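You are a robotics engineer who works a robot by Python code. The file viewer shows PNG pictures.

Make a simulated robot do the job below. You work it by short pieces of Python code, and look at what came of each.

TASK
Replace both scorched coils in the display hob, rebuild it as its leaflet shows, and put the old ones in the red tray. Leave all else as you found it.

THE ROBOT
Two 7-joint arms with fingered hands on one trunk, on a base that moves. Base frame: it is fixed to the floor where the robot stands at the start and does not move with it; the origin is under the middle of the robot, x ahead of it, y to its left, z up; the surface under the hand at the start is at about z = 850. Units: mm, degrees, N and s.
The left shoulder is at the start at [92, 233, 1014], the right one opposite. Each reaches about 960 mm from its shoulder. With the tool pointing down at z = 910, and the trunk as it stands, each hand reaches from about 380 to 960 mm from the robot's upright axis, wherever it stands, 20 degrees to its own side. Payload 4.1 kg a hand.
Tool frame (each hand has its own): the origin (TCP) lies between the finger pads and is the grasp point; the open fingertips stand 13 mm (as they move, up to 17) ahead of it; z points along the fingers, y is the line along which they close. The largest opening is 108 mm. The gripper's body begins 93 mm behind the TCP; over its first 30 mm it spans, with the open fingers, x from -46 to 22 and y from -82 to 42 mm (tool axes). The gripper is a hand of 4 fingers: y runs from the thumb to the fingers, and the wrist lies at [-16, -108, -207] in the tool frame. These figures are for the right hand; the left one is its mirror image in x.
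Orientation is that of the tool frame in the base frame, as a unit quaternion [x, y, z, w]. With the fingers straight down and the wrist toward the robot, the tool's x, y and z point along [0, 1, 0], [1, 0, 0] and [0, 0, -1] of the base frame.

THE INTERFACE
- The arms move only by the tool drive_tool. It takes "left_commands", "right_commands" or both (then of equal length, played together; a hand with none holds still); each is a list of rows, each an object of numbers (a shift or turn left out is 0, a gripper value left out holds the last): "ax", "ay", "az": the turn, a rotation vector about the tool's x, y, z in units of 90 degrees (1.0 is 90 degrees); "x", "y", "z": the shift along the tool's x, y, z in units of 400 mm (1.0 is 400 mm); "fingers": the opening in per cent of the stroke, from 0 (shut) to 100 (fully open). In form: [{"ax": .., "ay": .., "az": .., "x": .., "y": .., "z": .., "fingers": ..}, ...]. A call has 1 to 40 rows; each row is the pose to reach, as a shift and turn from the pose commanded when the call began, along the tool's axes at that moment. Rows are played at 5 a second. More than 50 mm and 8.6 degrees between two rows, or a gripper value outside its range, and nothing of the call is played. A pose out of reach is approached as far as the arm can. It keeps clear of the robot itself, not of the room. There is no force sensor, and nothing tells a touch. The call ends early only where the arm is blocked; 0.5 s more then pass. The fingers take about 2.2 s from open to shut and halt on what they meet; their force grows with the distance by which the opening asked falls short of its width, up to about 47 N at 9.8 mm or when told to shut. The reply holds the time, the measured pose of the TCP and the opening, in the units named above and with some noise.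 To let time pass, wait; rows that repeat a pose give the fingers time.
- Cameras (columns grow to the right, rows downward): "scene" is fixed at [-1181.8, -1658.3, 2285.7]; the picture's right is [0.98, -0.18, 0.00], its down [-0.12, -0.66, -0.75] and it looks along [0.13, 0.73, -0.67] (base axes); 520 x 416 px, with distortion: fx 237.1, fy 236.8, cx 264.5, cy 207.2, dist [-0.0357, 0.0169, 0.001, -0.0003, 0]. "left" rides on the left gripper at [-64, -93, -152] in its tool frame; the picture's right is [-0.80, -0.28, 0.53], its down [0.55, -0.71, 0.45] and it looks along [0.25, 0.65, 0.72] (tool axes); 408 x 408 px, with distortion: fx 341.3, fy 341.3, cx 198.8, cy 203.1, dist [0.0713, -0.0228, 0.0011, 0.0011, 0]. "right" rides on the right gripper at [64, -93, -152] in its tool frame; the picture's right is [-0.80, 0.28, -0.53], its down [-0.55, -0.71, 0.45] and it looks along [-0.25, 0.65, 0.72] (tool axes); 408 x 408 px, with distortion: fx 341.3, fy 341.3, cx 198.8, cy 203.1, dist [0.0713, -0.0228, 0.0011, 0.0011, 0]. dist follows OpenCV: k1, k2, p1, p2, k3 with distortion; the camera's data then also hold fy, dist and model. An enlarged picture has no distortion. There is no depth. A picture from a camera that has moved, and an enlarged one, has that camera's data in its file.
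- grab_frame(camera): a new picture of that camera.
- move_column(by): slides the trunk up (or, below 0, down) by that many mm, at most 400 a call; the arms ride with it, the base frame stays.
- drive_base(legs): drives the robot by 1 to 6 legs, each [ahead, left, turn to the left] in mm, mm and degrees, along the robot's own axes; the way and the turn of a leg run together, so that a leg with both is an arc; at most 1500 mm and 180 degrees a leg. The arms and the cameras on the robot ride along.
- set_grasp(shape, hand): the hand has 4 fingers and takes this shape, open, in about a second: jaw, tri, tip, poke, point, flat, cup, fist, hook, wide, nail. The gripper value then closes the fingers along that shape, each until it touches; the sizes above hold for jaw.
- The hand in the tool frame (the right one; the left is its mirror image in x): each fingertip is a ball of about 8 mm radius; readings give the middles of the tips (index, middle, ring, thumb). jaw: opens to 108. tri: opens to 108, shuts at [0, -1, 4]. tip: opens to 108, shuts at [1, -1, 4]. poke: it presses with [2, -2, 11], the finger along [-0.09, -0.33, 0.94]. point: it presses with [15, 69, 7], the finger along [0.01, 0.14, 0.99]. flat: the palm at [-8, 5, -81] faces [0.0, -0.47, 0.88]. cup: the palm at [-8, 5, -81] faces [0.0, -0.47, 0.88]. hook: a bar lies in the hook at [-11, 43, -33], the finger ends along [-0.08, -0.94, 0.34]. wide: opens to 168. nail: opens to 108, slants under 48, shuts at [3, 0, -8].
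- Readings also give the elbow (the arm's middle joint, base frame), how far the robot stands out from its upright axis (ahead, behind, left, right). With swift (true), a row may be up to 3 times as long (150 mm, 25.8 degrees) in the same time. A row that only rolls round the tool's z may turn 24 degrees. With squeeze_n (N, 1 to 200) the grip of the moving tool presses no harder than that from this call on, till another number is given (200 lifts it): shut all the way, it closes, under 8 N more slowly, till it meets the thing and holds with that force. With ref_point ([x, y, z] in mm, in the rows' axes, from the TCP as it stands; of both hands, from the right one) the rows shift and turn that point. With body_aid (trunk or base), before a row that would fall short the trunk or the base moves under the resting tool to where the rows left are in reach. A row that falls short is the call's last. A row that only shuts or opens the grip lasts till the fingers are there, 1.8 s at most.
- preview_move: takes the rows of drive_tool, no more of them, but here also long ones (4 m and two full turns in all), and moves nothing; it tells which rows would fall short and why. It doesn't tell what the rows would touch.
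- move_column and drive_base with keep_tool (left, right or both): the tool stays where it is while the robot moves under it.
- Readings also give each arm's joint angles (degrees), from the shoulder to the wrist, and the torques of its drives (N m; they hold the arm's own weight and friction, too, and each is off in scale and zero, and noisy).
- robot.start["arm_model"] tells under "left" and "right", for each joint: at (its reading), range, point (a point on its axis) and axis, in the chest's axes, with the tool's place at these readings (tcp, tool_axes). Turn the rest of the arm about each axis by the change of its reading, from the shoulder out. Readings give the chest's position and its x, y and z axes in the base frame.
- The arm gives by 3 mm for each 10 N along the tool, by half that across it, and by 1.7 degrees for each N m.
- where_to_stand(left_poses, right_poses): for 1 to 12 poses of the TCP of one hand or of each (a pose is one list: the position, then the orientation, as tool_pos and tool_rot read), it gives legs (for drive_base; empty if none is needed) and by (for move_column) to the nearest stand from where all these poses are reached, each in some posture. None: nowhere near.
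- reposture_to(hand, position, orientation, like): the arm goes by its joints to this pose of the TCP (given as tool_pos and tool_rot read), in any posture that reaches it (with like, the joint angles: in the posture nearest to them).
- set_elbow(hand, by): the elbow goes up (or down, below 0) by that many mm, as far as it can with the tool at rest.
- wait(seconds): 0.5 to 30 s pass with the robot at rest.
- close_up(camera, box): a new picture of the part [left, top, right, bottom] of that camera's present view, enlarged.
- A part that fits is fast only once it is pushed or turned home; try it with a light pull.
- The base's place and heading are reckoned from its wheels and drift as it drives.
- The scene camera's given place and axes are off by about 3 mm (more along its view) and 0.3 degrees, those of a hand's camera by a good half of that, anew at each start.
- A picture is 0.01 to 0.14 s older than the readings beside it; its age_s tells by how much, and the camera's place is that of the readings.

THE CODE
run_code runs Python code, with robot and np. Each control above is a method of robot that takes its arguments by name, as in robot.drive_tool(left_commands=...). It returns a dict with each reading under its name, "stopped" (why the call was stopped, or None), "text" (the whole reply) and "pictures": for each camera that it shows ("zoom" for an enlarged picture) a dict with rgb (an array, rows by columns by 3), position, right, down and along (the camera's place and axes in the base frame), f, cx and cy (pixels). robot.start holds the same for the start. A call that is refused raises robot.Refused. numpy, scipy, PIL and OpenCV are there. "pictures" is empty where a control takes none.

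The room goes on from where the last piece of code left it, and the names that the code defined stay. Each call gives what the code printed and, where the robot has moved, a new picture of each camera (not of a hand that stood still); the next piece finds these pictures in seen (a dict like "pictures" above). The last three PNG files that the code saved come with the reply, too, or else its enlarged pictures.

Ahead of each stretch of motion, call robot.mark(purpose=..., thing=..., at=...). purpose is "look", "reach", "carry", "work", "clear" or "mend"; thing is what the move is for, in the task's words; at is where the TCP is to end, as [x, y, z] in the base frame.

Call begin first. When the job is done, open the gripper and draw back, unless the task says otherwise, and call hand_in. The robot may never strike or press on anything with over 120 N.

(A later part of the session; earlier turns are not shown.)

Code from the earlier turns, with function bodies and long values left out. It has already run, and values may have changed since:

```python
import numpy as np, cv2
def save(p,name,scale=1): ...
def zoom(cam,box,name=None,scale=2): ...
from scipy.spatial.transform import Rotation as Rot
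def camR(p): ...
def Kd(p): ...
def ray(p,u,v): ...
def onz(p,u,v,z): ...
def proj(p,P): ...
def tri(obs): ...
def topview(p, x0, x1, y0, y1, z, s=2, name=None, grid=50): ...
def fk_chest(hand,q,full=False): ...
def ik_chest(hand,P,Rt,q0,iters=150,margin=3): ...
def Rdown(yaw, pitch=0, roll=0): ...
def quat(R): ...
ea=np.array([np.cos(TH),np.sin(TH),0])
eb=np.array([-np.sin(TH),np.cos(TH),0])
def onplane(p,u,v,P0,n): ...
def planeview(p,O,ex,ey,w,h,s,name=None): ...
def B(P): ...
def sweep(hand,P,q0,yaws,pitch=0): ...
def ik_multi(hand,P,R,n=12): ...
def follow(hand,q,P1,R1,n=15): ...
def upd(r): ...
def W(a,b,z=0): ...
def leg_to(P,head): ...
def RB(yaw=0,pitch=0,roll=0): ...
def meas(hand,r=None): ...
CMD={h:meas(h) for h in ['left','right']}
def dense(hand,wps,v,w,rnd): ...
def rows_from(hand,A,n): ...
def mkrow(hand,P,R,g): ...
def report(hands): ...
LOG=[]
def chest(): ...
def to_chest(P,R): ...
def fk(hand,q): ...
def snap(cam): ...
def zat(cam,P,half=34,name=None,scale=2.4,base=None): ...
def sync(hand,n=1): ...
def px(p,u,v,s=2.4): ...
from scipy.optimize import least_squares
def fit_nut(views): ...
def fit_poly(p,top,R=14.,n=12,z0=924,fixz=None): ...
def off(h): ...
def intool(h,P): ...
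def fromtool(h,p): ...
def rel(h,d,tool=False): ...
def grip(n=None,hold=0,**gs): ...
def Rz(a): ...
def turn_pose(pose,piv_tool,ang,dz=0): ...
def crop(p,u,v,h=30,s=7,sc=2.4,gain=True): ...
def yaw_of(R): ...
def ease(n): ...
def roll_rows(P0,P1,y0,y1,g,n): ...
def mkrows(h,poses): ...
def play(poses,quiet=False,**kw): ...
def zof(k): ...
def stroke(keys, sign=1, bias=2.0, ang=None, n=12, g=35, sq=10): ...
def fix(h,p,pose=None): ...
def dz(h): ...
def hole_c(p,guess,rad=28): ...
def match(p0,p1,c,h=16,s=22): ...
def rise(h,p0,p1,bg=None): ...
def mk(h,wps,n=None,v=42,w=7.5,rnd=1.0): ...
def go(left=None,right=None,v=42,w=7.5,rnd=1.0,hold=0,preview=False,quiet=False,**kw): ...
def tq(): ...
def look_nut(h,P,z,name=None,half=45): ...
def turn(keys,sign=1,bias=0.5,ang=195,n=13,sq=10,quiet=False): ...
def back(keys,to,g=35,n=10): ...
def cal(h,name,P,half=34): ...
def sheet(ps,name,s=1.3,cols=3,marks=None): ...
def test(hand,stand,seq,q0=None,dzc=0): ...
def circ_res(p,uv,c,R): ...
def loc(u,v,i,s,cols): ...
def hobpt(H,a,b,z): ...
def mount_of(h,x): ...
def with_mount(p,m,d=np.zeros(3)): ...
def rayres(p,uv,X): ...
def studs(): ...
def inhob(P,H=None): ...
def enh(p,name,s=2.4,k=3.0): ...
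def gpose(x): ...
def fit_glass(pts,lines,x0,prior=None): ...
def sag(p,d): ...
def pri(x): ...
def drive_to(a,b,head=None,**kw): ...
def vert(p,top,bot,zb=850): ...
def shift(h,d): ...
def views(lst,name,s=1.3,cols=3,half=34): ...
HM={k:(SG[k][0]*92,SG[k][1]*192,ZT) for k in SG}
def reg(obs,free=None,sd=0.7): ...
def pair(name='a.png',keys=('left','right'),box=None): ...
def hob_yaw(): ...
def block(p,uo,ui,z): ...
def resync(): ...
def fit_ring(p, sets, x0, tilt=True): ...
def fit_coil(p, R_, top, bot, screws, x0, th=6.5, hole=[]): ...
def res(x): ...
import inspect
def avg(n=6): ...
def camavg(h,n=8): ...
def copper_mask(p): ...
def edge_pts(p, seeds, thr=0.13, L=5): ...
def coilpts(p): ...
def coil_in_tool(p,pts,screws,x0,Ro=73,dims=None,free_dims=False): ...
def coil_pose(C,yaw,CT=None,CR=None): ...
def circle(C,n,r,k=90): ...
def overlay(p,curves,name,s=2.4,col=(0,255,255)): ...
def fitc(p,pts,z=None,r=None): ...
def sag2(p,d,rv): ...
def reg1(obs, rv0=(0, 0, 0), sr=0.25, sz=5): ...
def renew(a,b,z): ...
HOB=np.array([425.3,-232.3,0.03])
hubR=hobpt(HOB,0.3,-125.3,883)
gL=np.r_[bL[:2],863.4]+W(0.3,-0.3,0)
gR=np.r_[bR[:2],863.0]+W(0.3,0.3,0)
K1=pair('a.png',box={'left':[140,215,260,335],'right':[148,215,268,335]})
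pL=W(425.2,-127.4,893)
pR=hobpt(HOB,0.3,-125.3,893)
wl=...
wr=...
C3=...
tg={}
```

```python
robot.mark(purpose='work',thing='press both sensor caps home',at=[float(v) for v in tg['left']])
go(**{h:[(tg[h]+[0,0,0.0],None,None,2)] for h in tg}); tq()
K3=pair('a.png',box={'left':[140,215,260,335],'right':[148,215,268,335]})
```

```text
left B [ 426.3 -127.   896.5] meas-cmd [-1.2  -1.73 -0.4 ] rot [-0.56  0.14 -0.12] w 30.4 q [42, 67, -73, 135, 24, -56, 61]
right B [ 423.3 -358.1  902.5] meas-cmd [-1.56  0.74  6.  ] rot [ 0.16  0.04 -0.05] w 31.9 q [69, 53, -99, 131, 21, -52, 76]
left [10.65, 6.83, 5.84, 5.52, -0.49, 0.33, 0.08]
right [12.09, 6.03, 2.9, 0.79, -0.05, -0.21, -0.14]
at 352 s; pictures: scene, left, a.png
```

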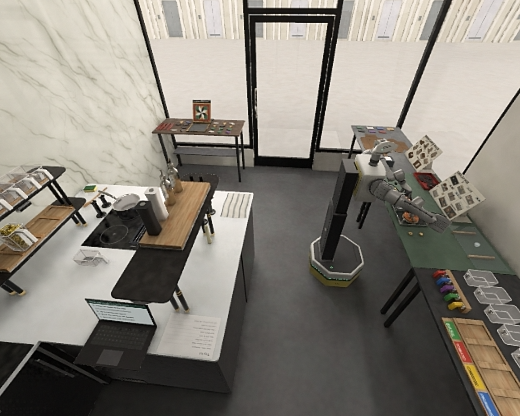

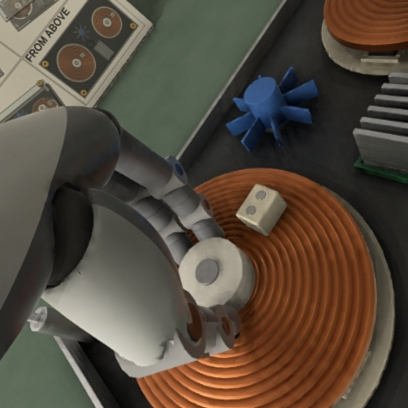

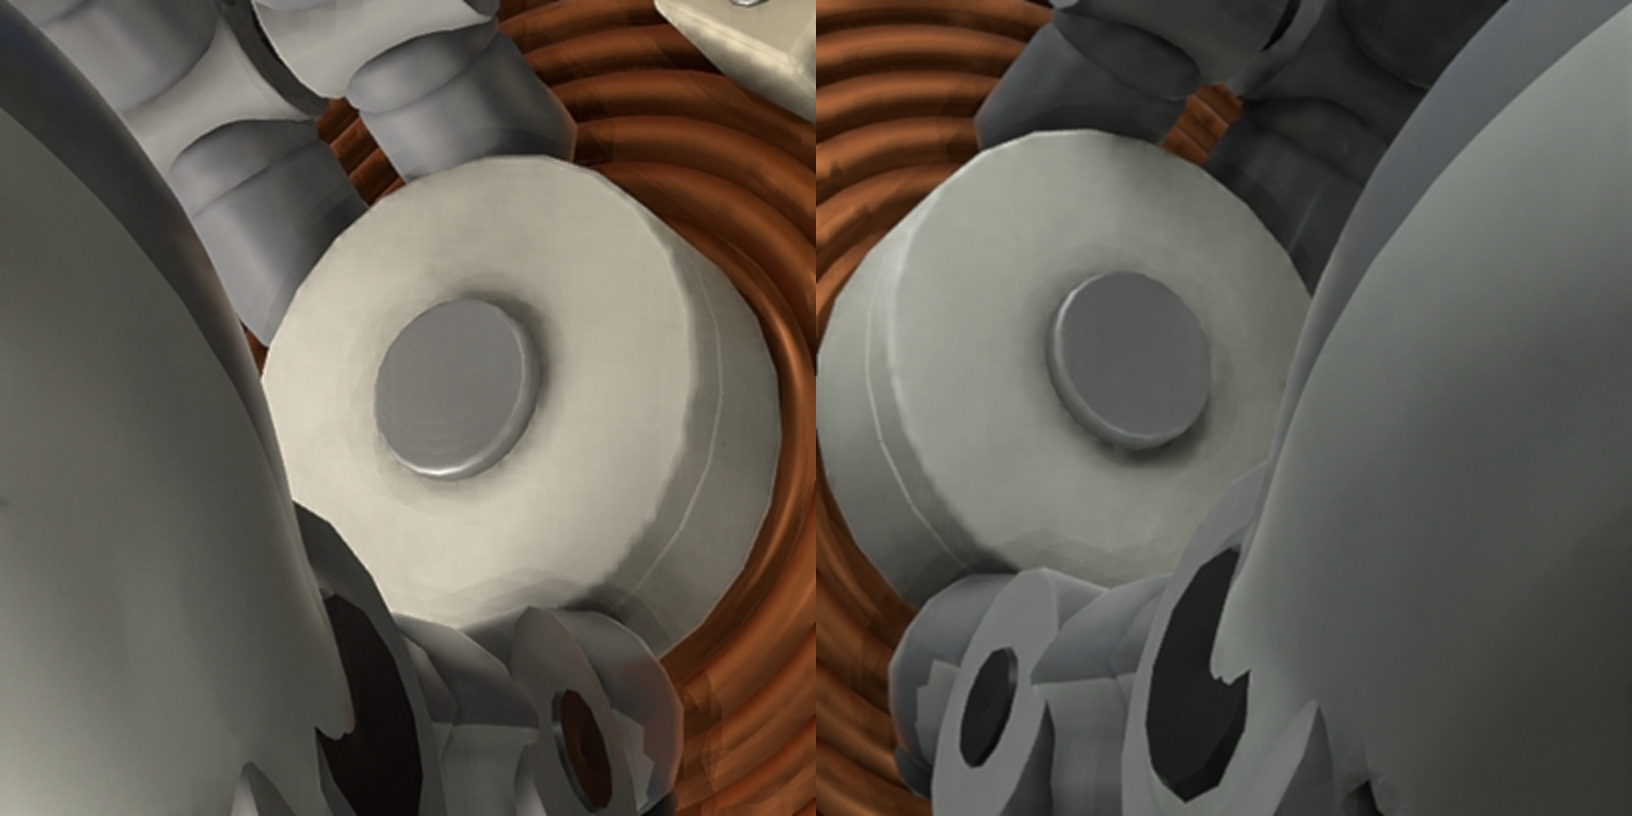

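```python
R1=fix('right',zoom('right',[40,175,273,408],'r1.png',2.4))
R2=fix('right',zoom('right',[290,280,390,380],'r2.png',2.4))
zat('scene',hubR,25,'sc.png',2)
```

```text
at 352 s; pictures: r1.png, r2.png, sc.png
```

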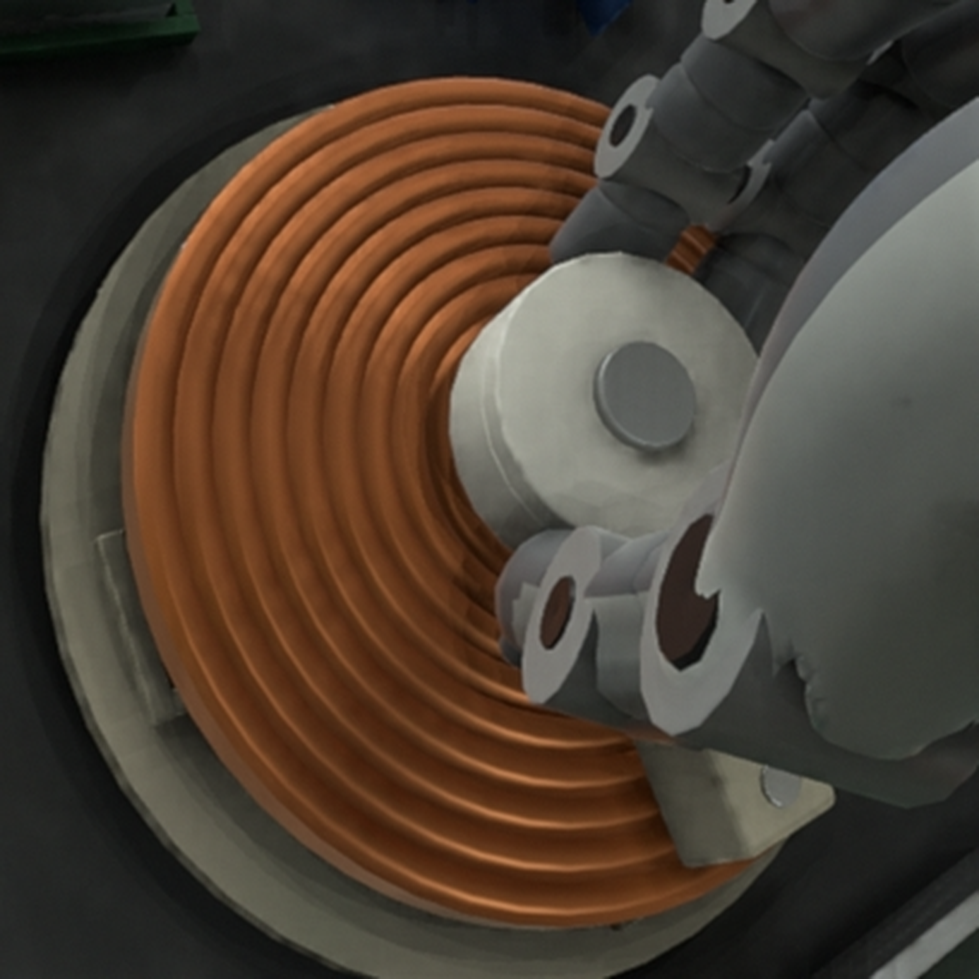

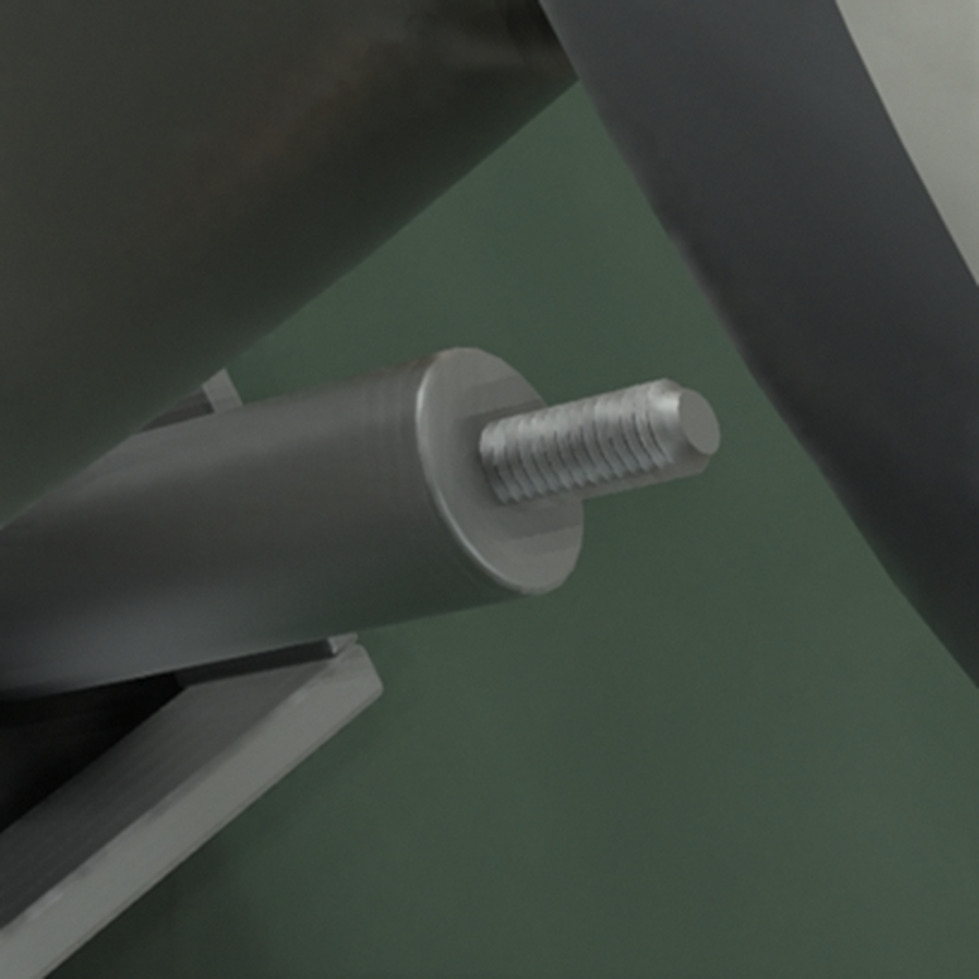

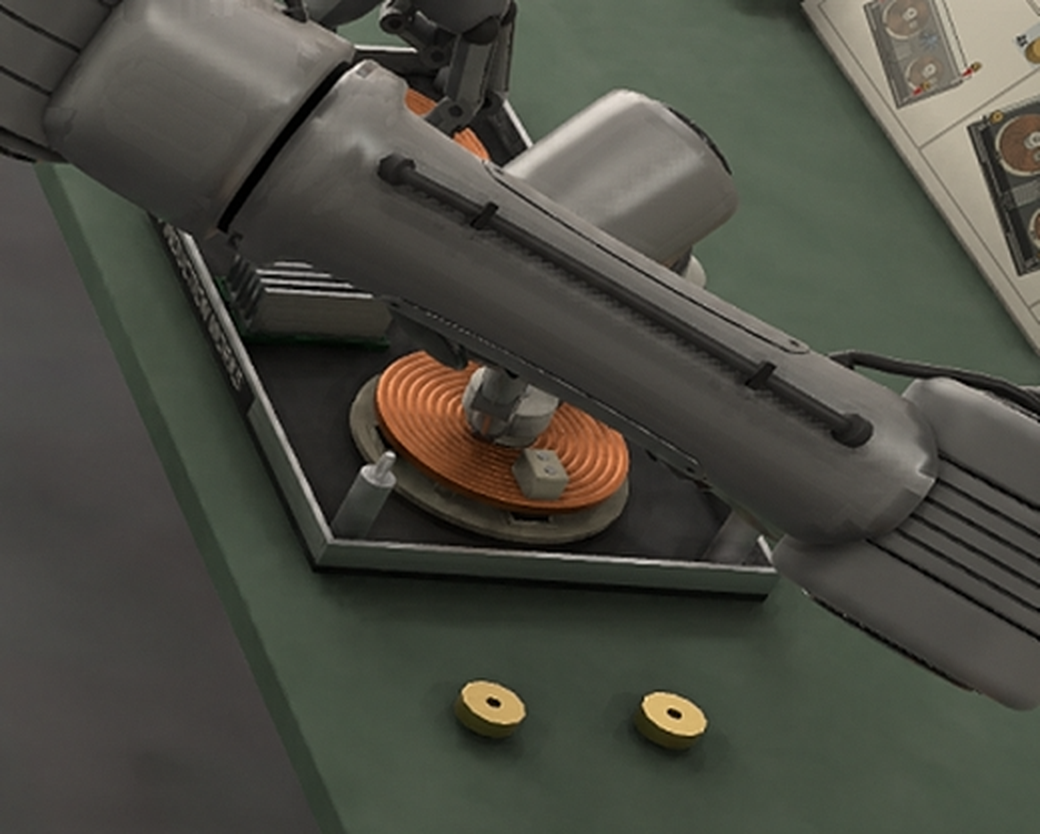

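```python
def fitc2(p,pts,z):
    def res(x): return [np.linalg.norm(onz(p,*u,z)[:2]-x[:2])-x[2] for u in pts]
    c=np.mean([onz(p,*u,z) for u in pts],0); s=least_squares(res,[c[0],c[1],15]); print(B(np.r_[s.x[:2],z]),s.x[2].round(2),np.abs(s.fun).max().round(2)); return np.r_[s.x[:2],z]
ring=[(873,400),(890,305),(935,238),(1010,204),(1060,201),(890,490),(950,568),(1060,605),(1130,595),(1190,560)]
cc=fitc2(C3[1],[loc(*u,1,1.8,2) for u in ring],882.5)
hubr=[(888,400),(905,310),(950,247),(1010,218),(1060,212),(1105,220),(900,480),(955,562),(1060,598),(1130,590),(1190,555)]
hc=fitc2(C3[1],[loc(*u,1,1.8,2) for u in hubr],884)
pin=onz(C3[1],*loc(1115,374,1,1.8,2),893); print('pin',B(pin))
sqc=[(963,345),(1113,291),(1174,454),(1025,515)]; sq=np.array([onz(C3[1],*loc(*u,1,1.8,2),884) for u in sqc]); print('sq',B(sq.mean(0)),np.linalg.norm(sq-np.roll(sq,1,0),axis=1))
far=[(340,103),(450,76),(540,85),(600,103),(260,157),(200,225)]; bot=[(123,450),(135,570),(175,690),(260,805),(380,893),(500,923),(620,926)]; topl=[(134,440),(145,570),(185,680),(270,785),(390,878)]
def res(x):
    p=sag(R1,x[:3]); out=[]
    for pts,z in ((far,881.5),(topl,881.0),(bot,877)):
        out+=[np.linalg.norm((onz(*px(p,*u),z)-cc)[:2])-x[3] for u in pts]
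    return np.r_[out,(x[3]-58.4)*2]
s=least_squares(res,[0,0,6,58.4]); print(B(s.x[:3]),s.x[3],s.fun.round(1))
print('stud',B(onz(*px(sag(R2,s.x[:3]),699,423),919.3)),B(hobpt(HOB,*HM['FR'])))
print('screw',B(onz(*px(sag(R1,s.x[:3]),781,786),897.5)))
P,R=CMD['right']; capb=onz(*px(R1,648,392),P[2]+2.9); print('cap',B(capb+s.x[:3]),R.T@(capb-P))
```

```text
[ 426.9 -357.8  882.5] 16.92 0.24
[ 426.4 -358.4  884. ] 16.05 0.42
pin [ 426.4 -358.4  893. ]
sq [ 426.5 -358.3  884. ] [14.49 14.6  14.51 14.5 ]
[0.5 1.  4.1] 58.38500249429542 [ 0.   0.3 -0.1 -0.  -0.3 -0.2 -0.1  0.2  0.4 -0.7 -0.7  0.1  0.1  0.5  0.3  0.2 -0.5  0.5 -0. ]
stud [ 516.2 -424.5  919.3] [ 517.4 -424.3  919.3]
screw [ 426.8 -406.6  897.5]
cap [ 426.9 -356.9  903.5] [-0.52  1.42 -2.9 ]
at 352 s; pictures: none, as the robot has not moved
```

```python
tg['right']=tg['right']+W(-0.3,-1.2,0)
go(right=[(tg['right']+[0,0,2.5],RB(40),None,1.5),(tg['right'],RB(31),None,1.0)],w=3); tq()
R3=fix('right',zoom('right',[40,175,273,408],'r1.png',2.4))
```

```text
right B [ 422.3 -359.7  903.2] meas-cmd [-2.27  0.53  6.7 ] rot [0.16 0.02 0.12] w 31.1 q [67, 51, -98, 133, 19, -64, 87]
left [11.58, 6.12, 7.81, 5.67, -0.44, 0.39, -0.05]
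right [12.42, 5.97, 2.66, 0.88, 0.13, -0.32, -0.02]
at 354 s; pictures: scene, right, r1.png
```

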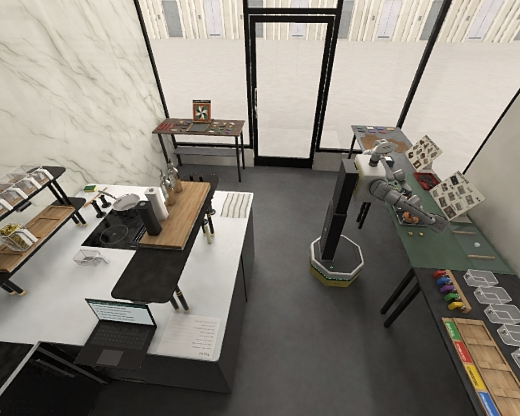

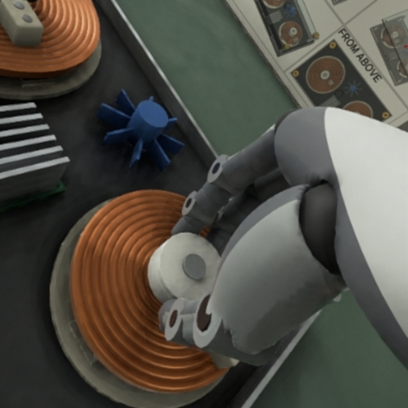

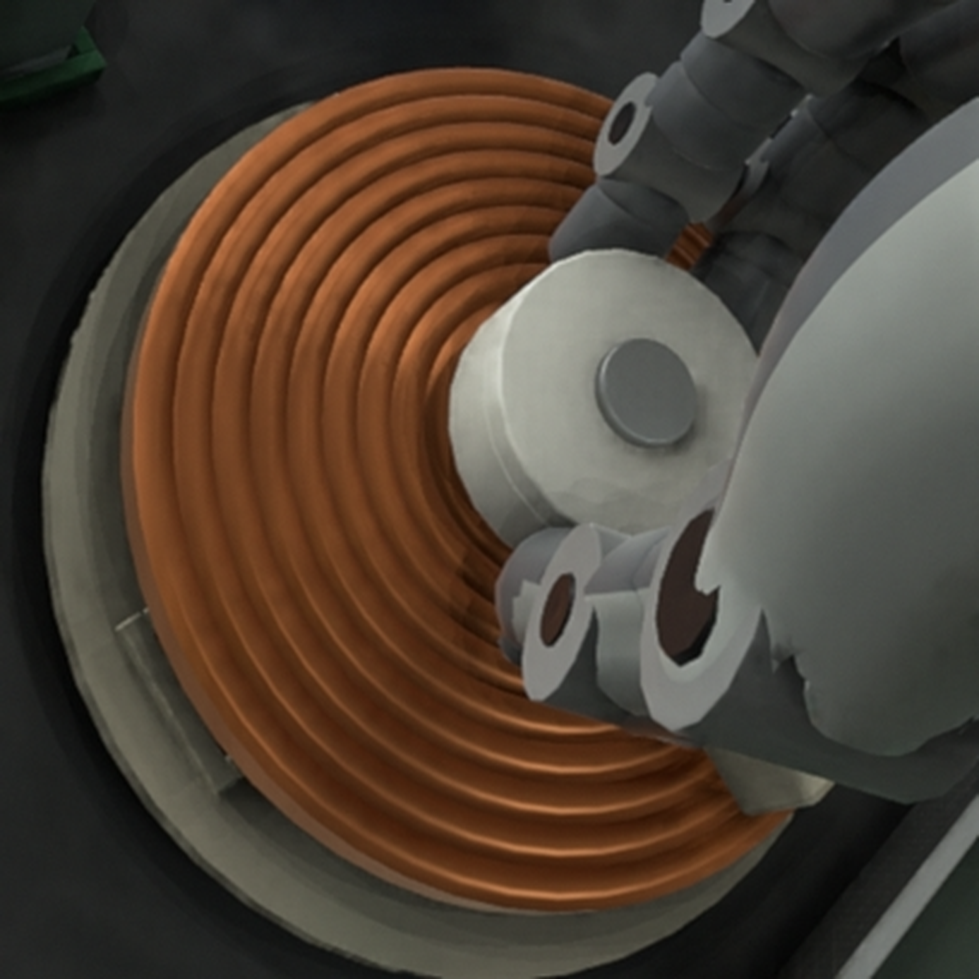

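```python
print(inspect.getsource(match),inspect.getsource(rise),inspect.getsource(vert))
for l in LOG:
    if 150<l['t']<235: print(l['t'],'L',B(l['left_tool_pos']),l['left_joint torques'][0],l['left_joint torques'][2],l['left_joint torques'][4],'R',B(l['right_tool_pos']),l['right_joint torques'][0],l['right_joint torques'][2],l['right_joint torques'][4],l['right_grip_width'])
```

```text
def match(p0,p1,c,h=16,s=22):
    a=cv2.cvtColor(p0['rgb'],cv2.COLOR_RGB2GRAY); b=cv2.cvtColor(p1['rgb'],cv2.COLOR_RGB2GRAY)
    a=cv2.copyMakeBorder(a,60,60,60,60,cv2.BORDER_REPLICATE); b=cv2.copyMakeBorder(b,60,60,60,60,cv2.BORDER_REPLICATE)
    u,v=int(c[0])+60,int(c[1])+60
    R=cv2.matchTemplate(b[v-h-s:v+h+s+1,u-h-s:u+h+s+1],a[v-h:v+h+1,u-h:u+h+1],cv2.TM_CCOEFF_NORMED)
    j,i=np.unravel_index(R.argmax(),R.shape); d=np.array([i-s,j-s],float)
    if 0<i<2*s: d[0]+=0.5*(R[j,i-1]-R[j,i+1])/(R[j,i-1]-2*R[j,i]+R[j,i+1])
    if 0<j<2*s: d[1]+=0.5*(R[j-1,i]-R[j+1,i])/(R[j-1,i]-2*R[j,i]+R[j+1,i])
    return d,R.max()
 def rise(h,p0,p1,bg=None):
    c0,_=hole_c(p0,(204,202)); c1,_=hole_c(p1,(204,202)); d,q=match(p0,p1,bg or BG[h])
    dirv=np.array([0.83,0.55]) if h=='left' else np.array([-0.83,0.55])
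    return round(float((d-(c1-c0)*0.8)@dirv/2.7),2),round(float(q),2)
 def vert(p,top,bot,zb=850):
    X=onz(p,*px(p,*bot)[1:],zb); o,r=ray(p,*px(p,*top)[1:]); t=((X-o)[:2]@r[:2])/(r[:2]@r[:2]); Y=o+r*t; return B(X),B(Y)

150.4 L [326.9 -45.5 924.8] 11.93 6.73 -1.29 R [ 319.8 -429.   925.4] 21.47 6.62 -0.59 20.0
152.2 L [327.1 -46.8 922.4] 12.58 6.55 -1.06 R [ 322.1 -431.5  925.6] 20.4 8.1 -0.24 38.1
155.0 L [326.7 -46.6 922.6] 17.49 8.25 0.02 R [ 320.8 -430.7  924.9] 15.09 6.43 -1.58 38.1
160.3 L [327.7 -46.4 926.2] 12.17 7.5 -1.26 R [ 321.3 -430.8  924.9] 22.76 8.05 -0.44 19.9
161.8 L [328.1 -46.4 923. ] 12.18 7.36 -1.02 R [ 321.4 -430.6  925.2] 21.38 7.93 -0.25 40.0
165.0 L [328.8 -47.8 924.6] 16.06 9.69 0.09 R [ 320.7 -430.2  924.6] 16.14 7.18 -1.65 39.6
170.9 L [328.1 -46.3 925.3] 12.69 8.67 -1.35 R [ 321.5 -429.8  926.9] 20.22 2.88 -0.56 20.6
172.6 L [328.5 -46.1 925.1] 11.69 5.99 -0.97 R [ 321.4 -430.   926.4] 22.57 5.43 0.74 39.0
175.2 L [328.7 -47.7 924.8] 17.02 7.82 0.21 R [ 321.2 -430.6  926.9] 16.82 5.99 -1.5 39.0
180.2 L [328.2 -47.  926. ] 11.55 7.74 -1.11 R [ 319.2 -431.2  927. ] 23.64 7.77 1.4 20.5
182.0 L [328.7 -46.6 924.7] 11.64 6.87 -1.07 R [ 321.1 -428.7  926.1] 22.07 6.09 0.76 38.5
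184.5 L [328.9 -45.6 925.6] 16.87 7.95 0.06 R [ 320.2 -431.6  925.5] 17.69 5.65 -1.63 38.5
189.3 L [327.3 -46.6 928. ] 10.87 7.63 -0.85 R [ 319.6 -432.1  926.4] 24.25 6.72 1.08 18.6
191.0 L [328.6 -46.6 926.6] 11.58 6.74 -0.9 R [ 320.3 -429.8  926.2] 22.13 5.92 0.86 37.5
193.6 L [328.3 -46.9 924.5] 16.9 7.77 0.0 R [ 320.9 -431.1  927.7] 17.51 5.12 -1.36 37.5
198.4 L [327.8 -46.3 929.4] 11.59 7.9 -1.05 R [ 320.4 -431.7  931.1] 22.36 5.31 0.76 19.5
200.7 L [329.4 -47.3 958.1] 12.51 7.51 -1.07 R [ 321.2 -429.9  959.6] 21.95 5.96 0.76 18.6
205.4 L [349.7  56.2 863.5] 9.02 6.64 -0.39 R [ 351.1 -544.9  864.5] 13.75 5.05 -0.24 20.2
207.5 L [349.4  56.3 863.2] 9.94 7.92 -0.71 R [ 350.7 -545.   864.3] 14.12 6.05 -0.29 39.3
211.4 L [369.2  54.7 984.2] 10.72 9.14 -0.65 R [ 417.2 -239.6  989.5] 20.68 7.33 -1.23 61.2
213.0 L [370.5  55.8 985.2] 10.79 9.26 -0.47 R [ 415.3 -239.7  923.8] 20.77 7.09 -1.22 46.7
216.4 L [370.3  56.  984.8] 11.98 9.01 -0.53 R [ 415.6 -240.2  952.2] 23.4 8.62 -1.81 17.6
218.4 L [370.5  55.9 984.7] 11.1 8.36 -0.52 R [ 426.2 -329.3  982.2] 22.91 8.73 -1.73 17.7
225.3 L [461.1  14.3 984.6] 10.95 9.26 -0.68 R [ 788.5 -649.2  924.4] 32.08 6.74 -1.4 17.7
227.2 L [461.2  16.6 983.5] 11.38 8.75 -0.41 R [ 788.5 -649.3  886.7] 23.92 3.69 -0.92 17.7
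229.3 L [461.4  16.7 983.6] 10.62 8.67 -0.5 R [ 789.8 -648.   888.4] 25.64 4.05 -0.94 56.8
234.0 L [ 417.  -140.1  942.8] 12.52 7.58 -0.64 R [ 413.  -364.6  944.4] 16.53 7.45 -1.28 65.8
at 354 s; pictures: none, as the robot has not moved
```

```python
for l in LOG:
    if 233<l['t']<250: print(l['t'],'L',B(l['left_tool_pos']),l['left_joint torques'],l['left_grip_width'],'\n      R',B(l['right_tool_pos']),l['right_joint torques'],l['right_grip_width'])
```

```text
234.0 L [ 417.  -140.1  942.8] [12.52, 7.26, 7.58, 3.41, -0.64, 1.07, 0.11] 66.8 
      R [ 413.  -364.6  944.4] [16.53, 5.25, 7.45, 0.39, -1.28, 0.24, 0.15] 65.8
235.7 L [ 417.4 -134.9  896.3] [11.63, 6.85, 8.1, 5.7, -0.97, 0.84, 0.05] 52.4 
      R [ 412.  -366.1  895.4] [15.69, 5.72, 6.48, 1.81, -1.07, -0.03, 0.12] 53.2
237.9 L [ 418.  -138.   899.8] [11.51, 6.46, 6.48, 6.06, -0.83, 0.72, 0.08] 31.8 
      R [ 411.4 -368.1  896.7] [20.31, 5.97, 11.22, 2.85, -2.5, 0.63, 0.2] 32.6
239.0 L [ 418.  -136.3  904.5] [11.33, 7.57, 7.32, 5.37, -1.05, 0.71, 0.09] 31.2 
      R [ 411.  -366.4  901.4] [19.6, 6.93, 9.46, 1.36, -2.17, 0.12, 0.06] 32.3
240.7 L [ 418.5 -135.6  935.8] [10.9, 7.07, 8.34, 5.03, -0.91, 0.69, -0.03] 31.4 
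      R [ 414.  -367.   936.5] [17.19, 5.79, 7.75, 2.02, -1.34, 0.16, 0.0] 32.6
243.6 L [625.3 -86.8 863.3] [16.6, 6.3, 8.84, 2.18, -0.65, 0.96, -0.02] 31.2 
      R [ 608.4 -260.9  863.5] [22.39, 4.94, 7.42, -1.73, -0.88, 0.41, 0.08] 33.5
244.3 L [625.4 -86.9 863.2] [16.26, 6.83, 7.93, 2.51, -0.42, 0.76, -0.05] 31.2 
      R [ 608.4 -260.9  863.4] [22.02, 5.53, 6.97, -1.6, -0.74, 0.43, -0.02] 33.6
246.4 L [626.2 -87.2 862.6] [14.92, 5.07, 9.53, 3.47, -0.46, 0.72, 0.02] 44.1 
      R [ 607.9 -259.4  862.5] [21.64, 6.02, 6.23, -1.18, -0.71, -0.01, -0.01] 46.9
249.6 L [ 418.2 -181.2  926.7] [14.51, 5.84, 9.03, 2.42, -0.38, 1.06, 0.1] 37.4 
      R [ 413.2 -410.5  925.1] [18.29, 3.9, 6.16, -1.26, -0.74, 0.67, 0.21] 38.3
at 354 s; pictures: none, as the robot has not moved
```

```python
BL=[215,165,315,265]
La=fix('left',zoom('left',BL))
go(left=[(tg['left']+[0,0,-4],None,None,2)],right=[(tg['right']+[0,0,4.5],None,None,2)]); tq()
Lb=fix('left',zoom('left',BL)); R4=fix('right',zoom('right',[40,175,273,408],'r1.png',2.4))
go(left=[(tg['left']+[0,0,1.8],None,None,3)]); tq()
Lc=fix('left',zoom('left',BL))
def zshift(p0,p1,c,z=897.5):
    d,q=match(p0,p1,c,h=20,s=30); X=onz(p0,*c,z); j=(proj(p0,X-[0,0,1])[0]-proj(p0,X)[0]); return round(float(d@j/(j@j)),2),d.round(1),round(float(q),2)
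c=proj(La,hobpt(HOB,0,61,897.5))[0]; print(c)
print('press',zshift(La,Lb,c),'pull',zshift(La,Lc,c))
sheet([La,Lb,Lc],'v.png',1.3,3)
```

```text
left B [ 425.8 -127.3  895.4] meas-cmd [-1.7  -1.83  2.5 ] rot [-0.57 -0.11 -0.12] w 31.0 q [42, 67, -73, 135, 24, -56, 62]
right B [ 421.2 -359.4  902.8] meas-cmd [-3.27  1.13  1.8 ] rot [0.16 0.02 0.12] w 30.6 q [67, 51, -98, 133, 19, -64, 87]
left [9.25, 6.13, 5.76, 5.49, 0.12, 0.02, -0.04]
right [14.57, 6.05, 5.2, 2.26, -0.8, -0.17, 0.02]
left B [ 427.2 -126.4  897.6] meas-cmd [-0.2  -1.33 -1.1 ] rot [-0.49  0.29 -0.02] w 30.1 q [42, 67, -73, 136, 24, -57, 62]
left [11.96, 7.07, 7.57, 6.78, -0.88, 0.61, -0.02]
right [14.55, 6.14, 5.46, 1.53, -0.94, -0.33, 0.07]
[163.97 150.44]
press (-1.08, array([-4.1, -3. ]), 0.98) pull (-0.65, array([-0.2, -3.9]), 0.98)
at 357 s; pictures: scene, r1.png, v.png
```

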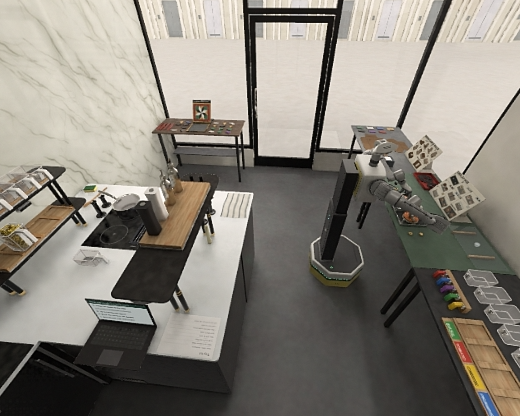

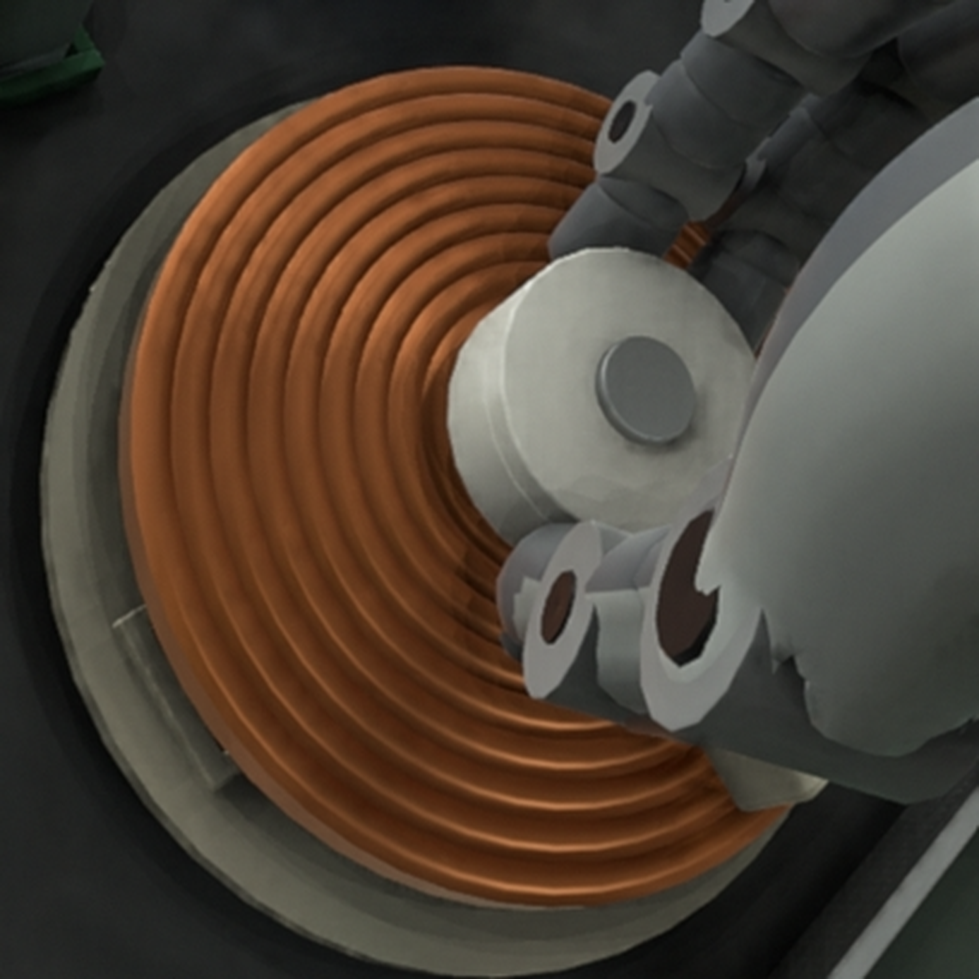

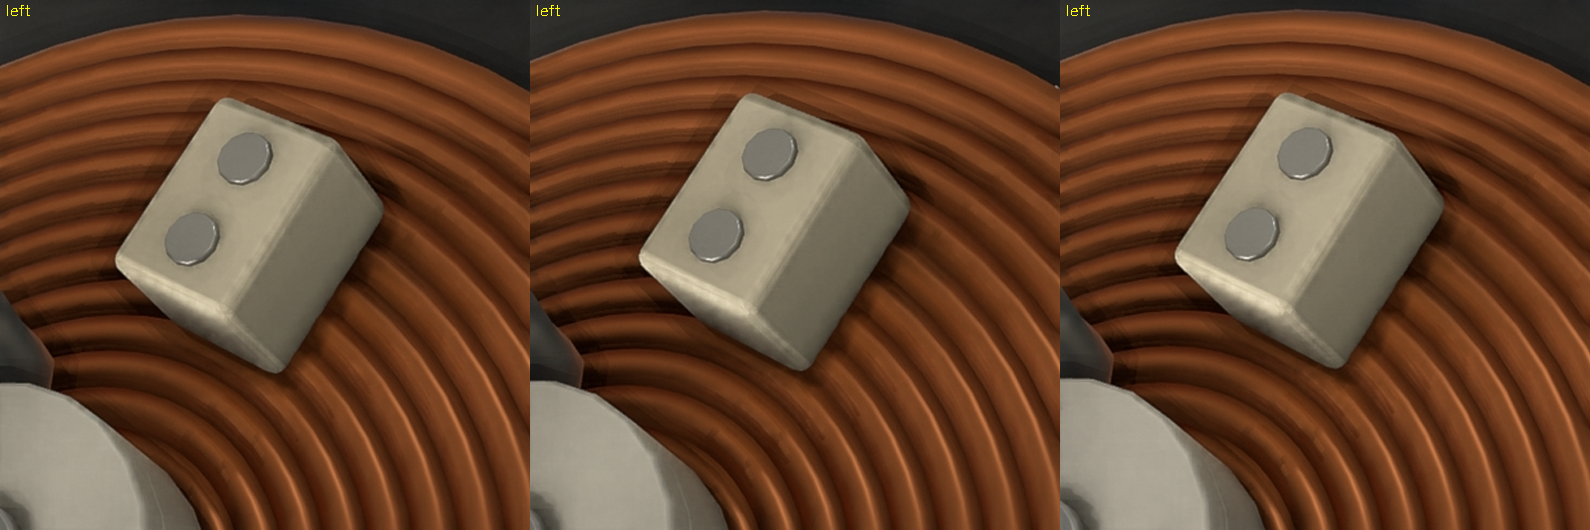

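```python
go(left=[(tg['left']+[0,0,3.8],None,None,2)]); tq()
Ld=fix('left',zoom('left',BL))
print('pull',zshift(Lc,Ld,c),zshift(La,Ld,c))
K4=pair('a.png',box={'left':[140,215,260,335],'right':[148,215,268,335]})
```

```text
left B [ 426.2 -125.7  902.2] meas-cmd [-1.   -0.43  1.5 ] rot [-0.56  0.14 -0.12] w 30.5 q [42, 67, -73, 136, 25, -57, 62]
left [11.08, 7.6, 7.94, 6.29, -0.58, 0.95, 0.09]
right [15.75, 6.59, 6.1, 1.72, -1.03, -0.15, 0.07]
pull (3.5, array([ 7.2, 15.1]), 0.95) (2.8, array([ 6.9, 11.2]), 0.96)
at 358 s; pictures: scene, left, a.png
```

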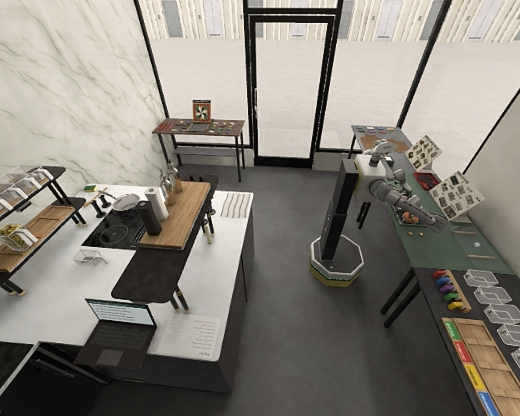

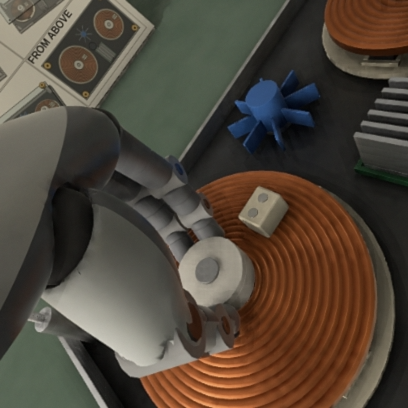

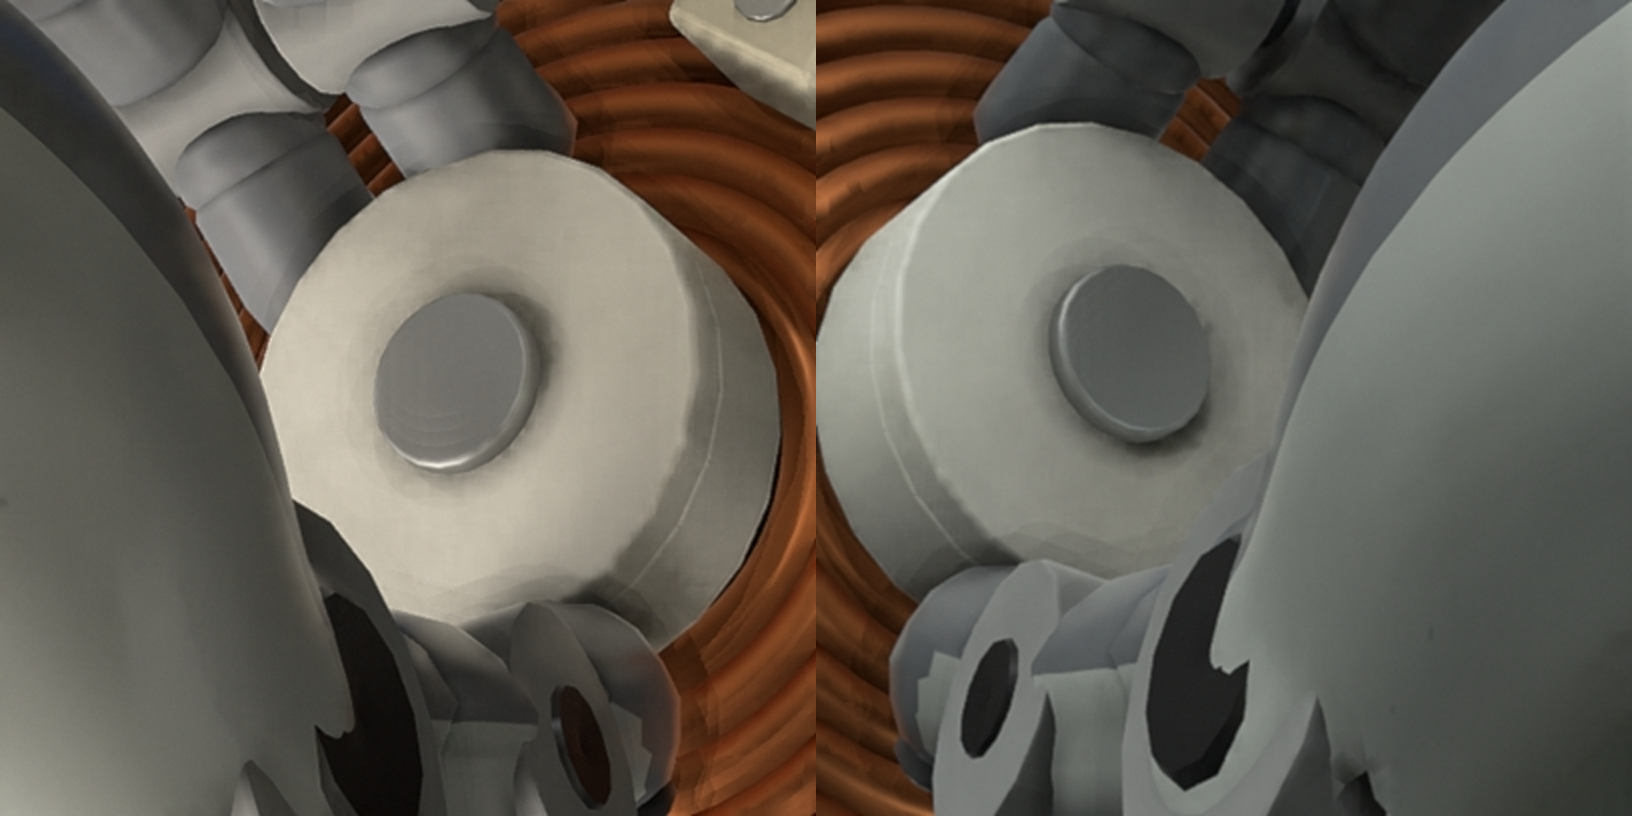

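```python
go(left=[(tg['left']+[0,0,-7],None,None,3),(tg['left']+[0,0,0.8],None,None,4)],right=[(tg['right']+[0,0,6.0],None,None,2)],rnd=0.4)
grip(left=46,right=44)
K5=pair('a.png',box={'left':[140,215,260,335],'right':[148,215,268,335]})
R5=fix('right',zoom('right',[40,175,273,408],'r1.png',2.4))
```

```text
left B [ 427.4 -126.5  896.9] meas-cmd [-0.   -1.43 -0.8 ] rot [-0.6   0.25 -0.12] w 30.6 q [42, 67, -74, 136, 24, -56, 62]
right B [ 423.7 -358.9  903.1] meas-cmd [-0.77  1.03  0.6 ] rot [0.14 0.18 0.12] w 29.8 q [67, 51, -98, 133, 19, -64, 87]
left B [ 427.1 -125.7  899.2] meas-cmd [-0.1  -0.63  1.5 ] rot [-0.45  0.18 -0.12] w 50.2 q [43, 67, -74, 136, 24, -56, 62]
right B [ 423.4 -358.6  903.1] meas-cmd [-0.97  1.33  0.6 ] rot [0.07 0.09 0.12] w 47.8 q [67, 51, -98, 133, 19, -64, 86]
  tips [[-9.2, 32.4, 4.2], [9.2, 33.4, 4.0], [26.5, -7.2, -59.9], [2.7, -33.2, 2.6]]
  tips [[9.9, 31.8, 5.2], [-9.4, 31.0, 4.1], [-27.2, -8.0, -60.4], [-2.6, -32.2, 3.4]]
at 361 s; pictures: scene, right, left, a.png, r1.png
```

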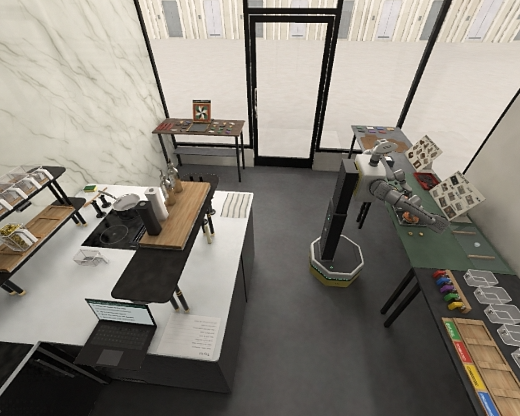

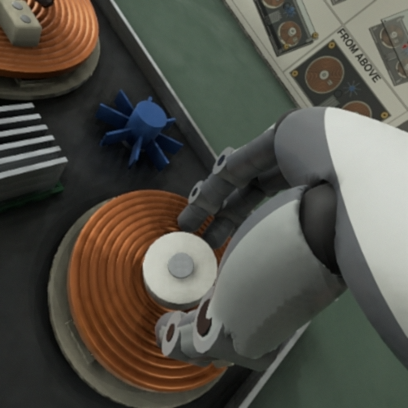

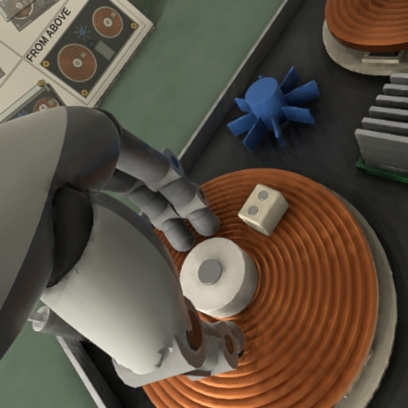

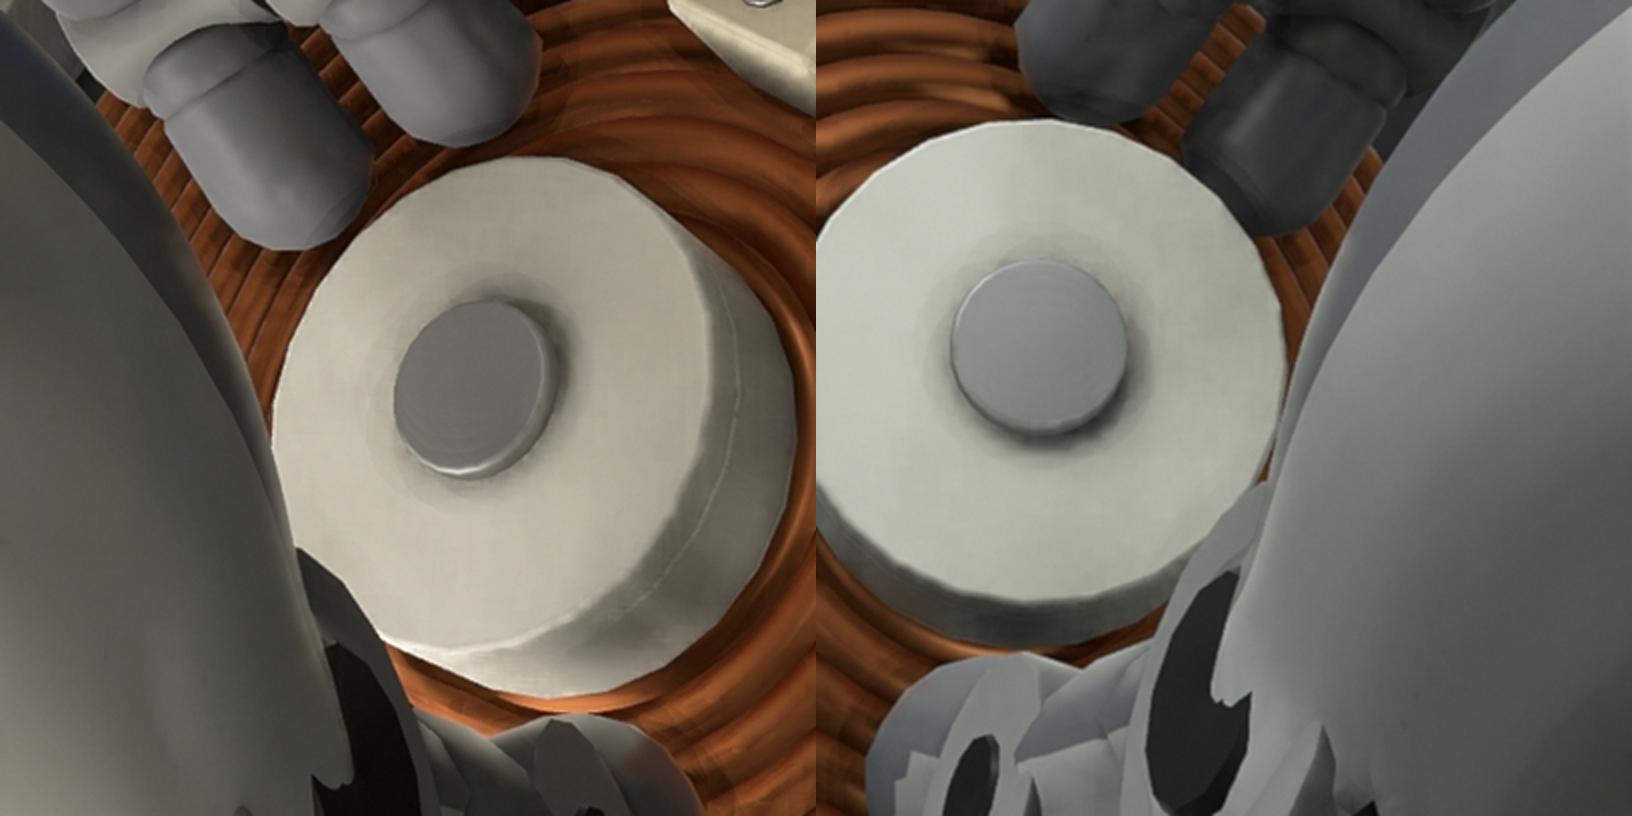

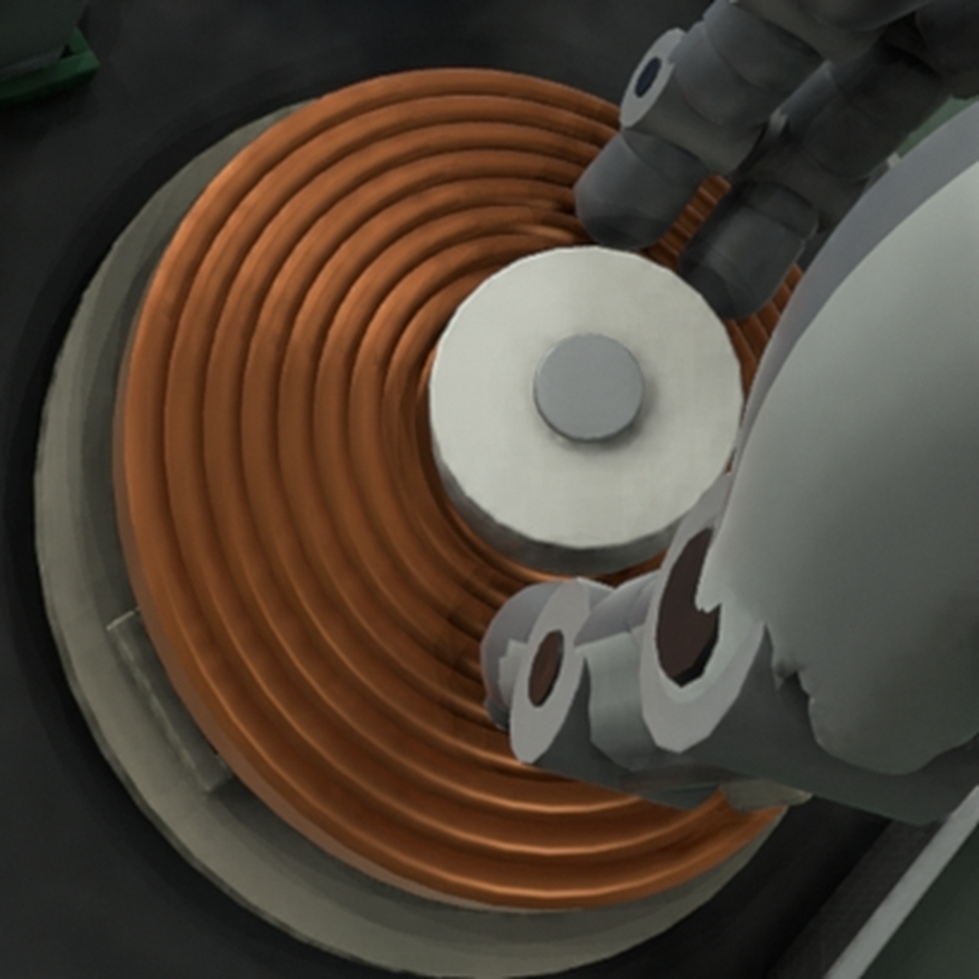

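```python
def u2(u,v,off=816): return ((u-off+0.5)/2-0.5,(v+0.5)/2-0.5)
def fit_cap(sets,x0,free=True):
    # sets: (picture, radius, dz along the axis from the button top, raw pixels)
    def res(x):
        n=Rot.from_rotvec(np.radians(x[3]*ea+x[4]*eb)).as_matrix()[:,2]; out=[]
        for p,R_,dz_,pts_ in sets:
            c=x[:3]+n*dz_
            for u in pts_: out.append(np.linalg.norm(onplane(p,*u,c,n)-c)-R_)
        return np.array(out)
    s=least_squares(res,x0); n=Rot.from_rotvec(np.radians(s.x[3]*ea+s.x[4]*eb)).as_matrix()[:,2]
    print(B(s.x[:3]),'tilt',s.x[3:].round(1),'res',s.fun.round(1)); return s.x,n
# radii from the seated left cap
topL=[(540,156),(610,172),(470,165),(390,205),(320,275),(280,360),(272,430),(385,636),(450,650),(540,632),(620,580),(680,490),(708,390),(706,300),(680,230)]
btnL=[(394,400),(410,345),(450,308),(490,300),(530,320),(547,370),(535,425),(495,460),(455,471),(412,450)]
fitc2(K5['left'],[u2(*u,0) for u in topL],897.5); fitc2(K5['left'],[u2(*u,0) for u in btnL],899.4)
topR=[(1040,121),(1100,128),(1160,155),(1230,210),(1280,305),(1284,380),(1270,450),(1200,540),(1130,585),(1040,603),(950,588),(870,540),(820,485),(820,232),(870,170),(940,135)]
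btnR=[(951,345),(975,285),(1040,261),(1105,285),(1128,345),(1105,402),(1040,429),(975,402)]
for Rc,Rb in ((19.8,6.7),):
    xc,nc=fit_cap([(K5['right'],Rc,-2,[u2(*u) for u in topR]),(K5['right'],Rb,0,[u2(*u) for u in btnR])],np.r_[W(422,-353,903),-20,-10])
    print(CMD['right'][1].T@nc)
from matplotlib.path import Path
HANDL=Path([(0,125),(65,105),(105,110),(130,135),(175,165),(215,205),(218,235),(190,250),(190,295),(240,310),(244,350),(130,385),(45,292),(0,350)])
base=snap('left')
for a_,b_,z_,yw in ((420,45,990,-90),(470,50,990,-95),(500,60,990,-105),(540,60,990,-115),(450,70,1000,-70),(400,70,990,-60),(480,90,1010,-90),(520,90,1010,-100)):
    p=fix('left',base,(W(a_,b_,z_),RB(yw))); o=[]
    for k in ('NL','FL','NR','FR','capR'):
        uv=proj(p,hobpt(HOB,*HM[k]))[0]; o.append('%s(%d,%d)%s'%(k,uv[0],uv[1],'x' if HANDL.contains_point(uv) or min(uv)<8 or max(uv)>400 else ''))
    print(a_,b_,z_,yw,o)
```

```text
[ 425.9 -127.2  897.5] 19.73 0.35
[ 425.7 -127.2  899.4] 6.82 0.25
[ 419.4 -354.6  904.9] tilt [-13.6 -21.1] res [-0.2 -0.  -0.2  0.1  0.2 -0.1  0.  -0.4 -0.2 -0.1 -0.1 -0.2 -0.  -0.   0.3 -0.   0.2  0.1 -0.1  0.3  0.3  0.3  0.3  0.3]
[ 0.38 -0.19 -0.91]
Traceback (most recent call last):
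  File "code125", line 21, in <module>
    from matplotlib.path import Path
ModuleNotFoundError: No module named 'matplotlib'
at 361 s; pictures: none, as the robot has not moved
```

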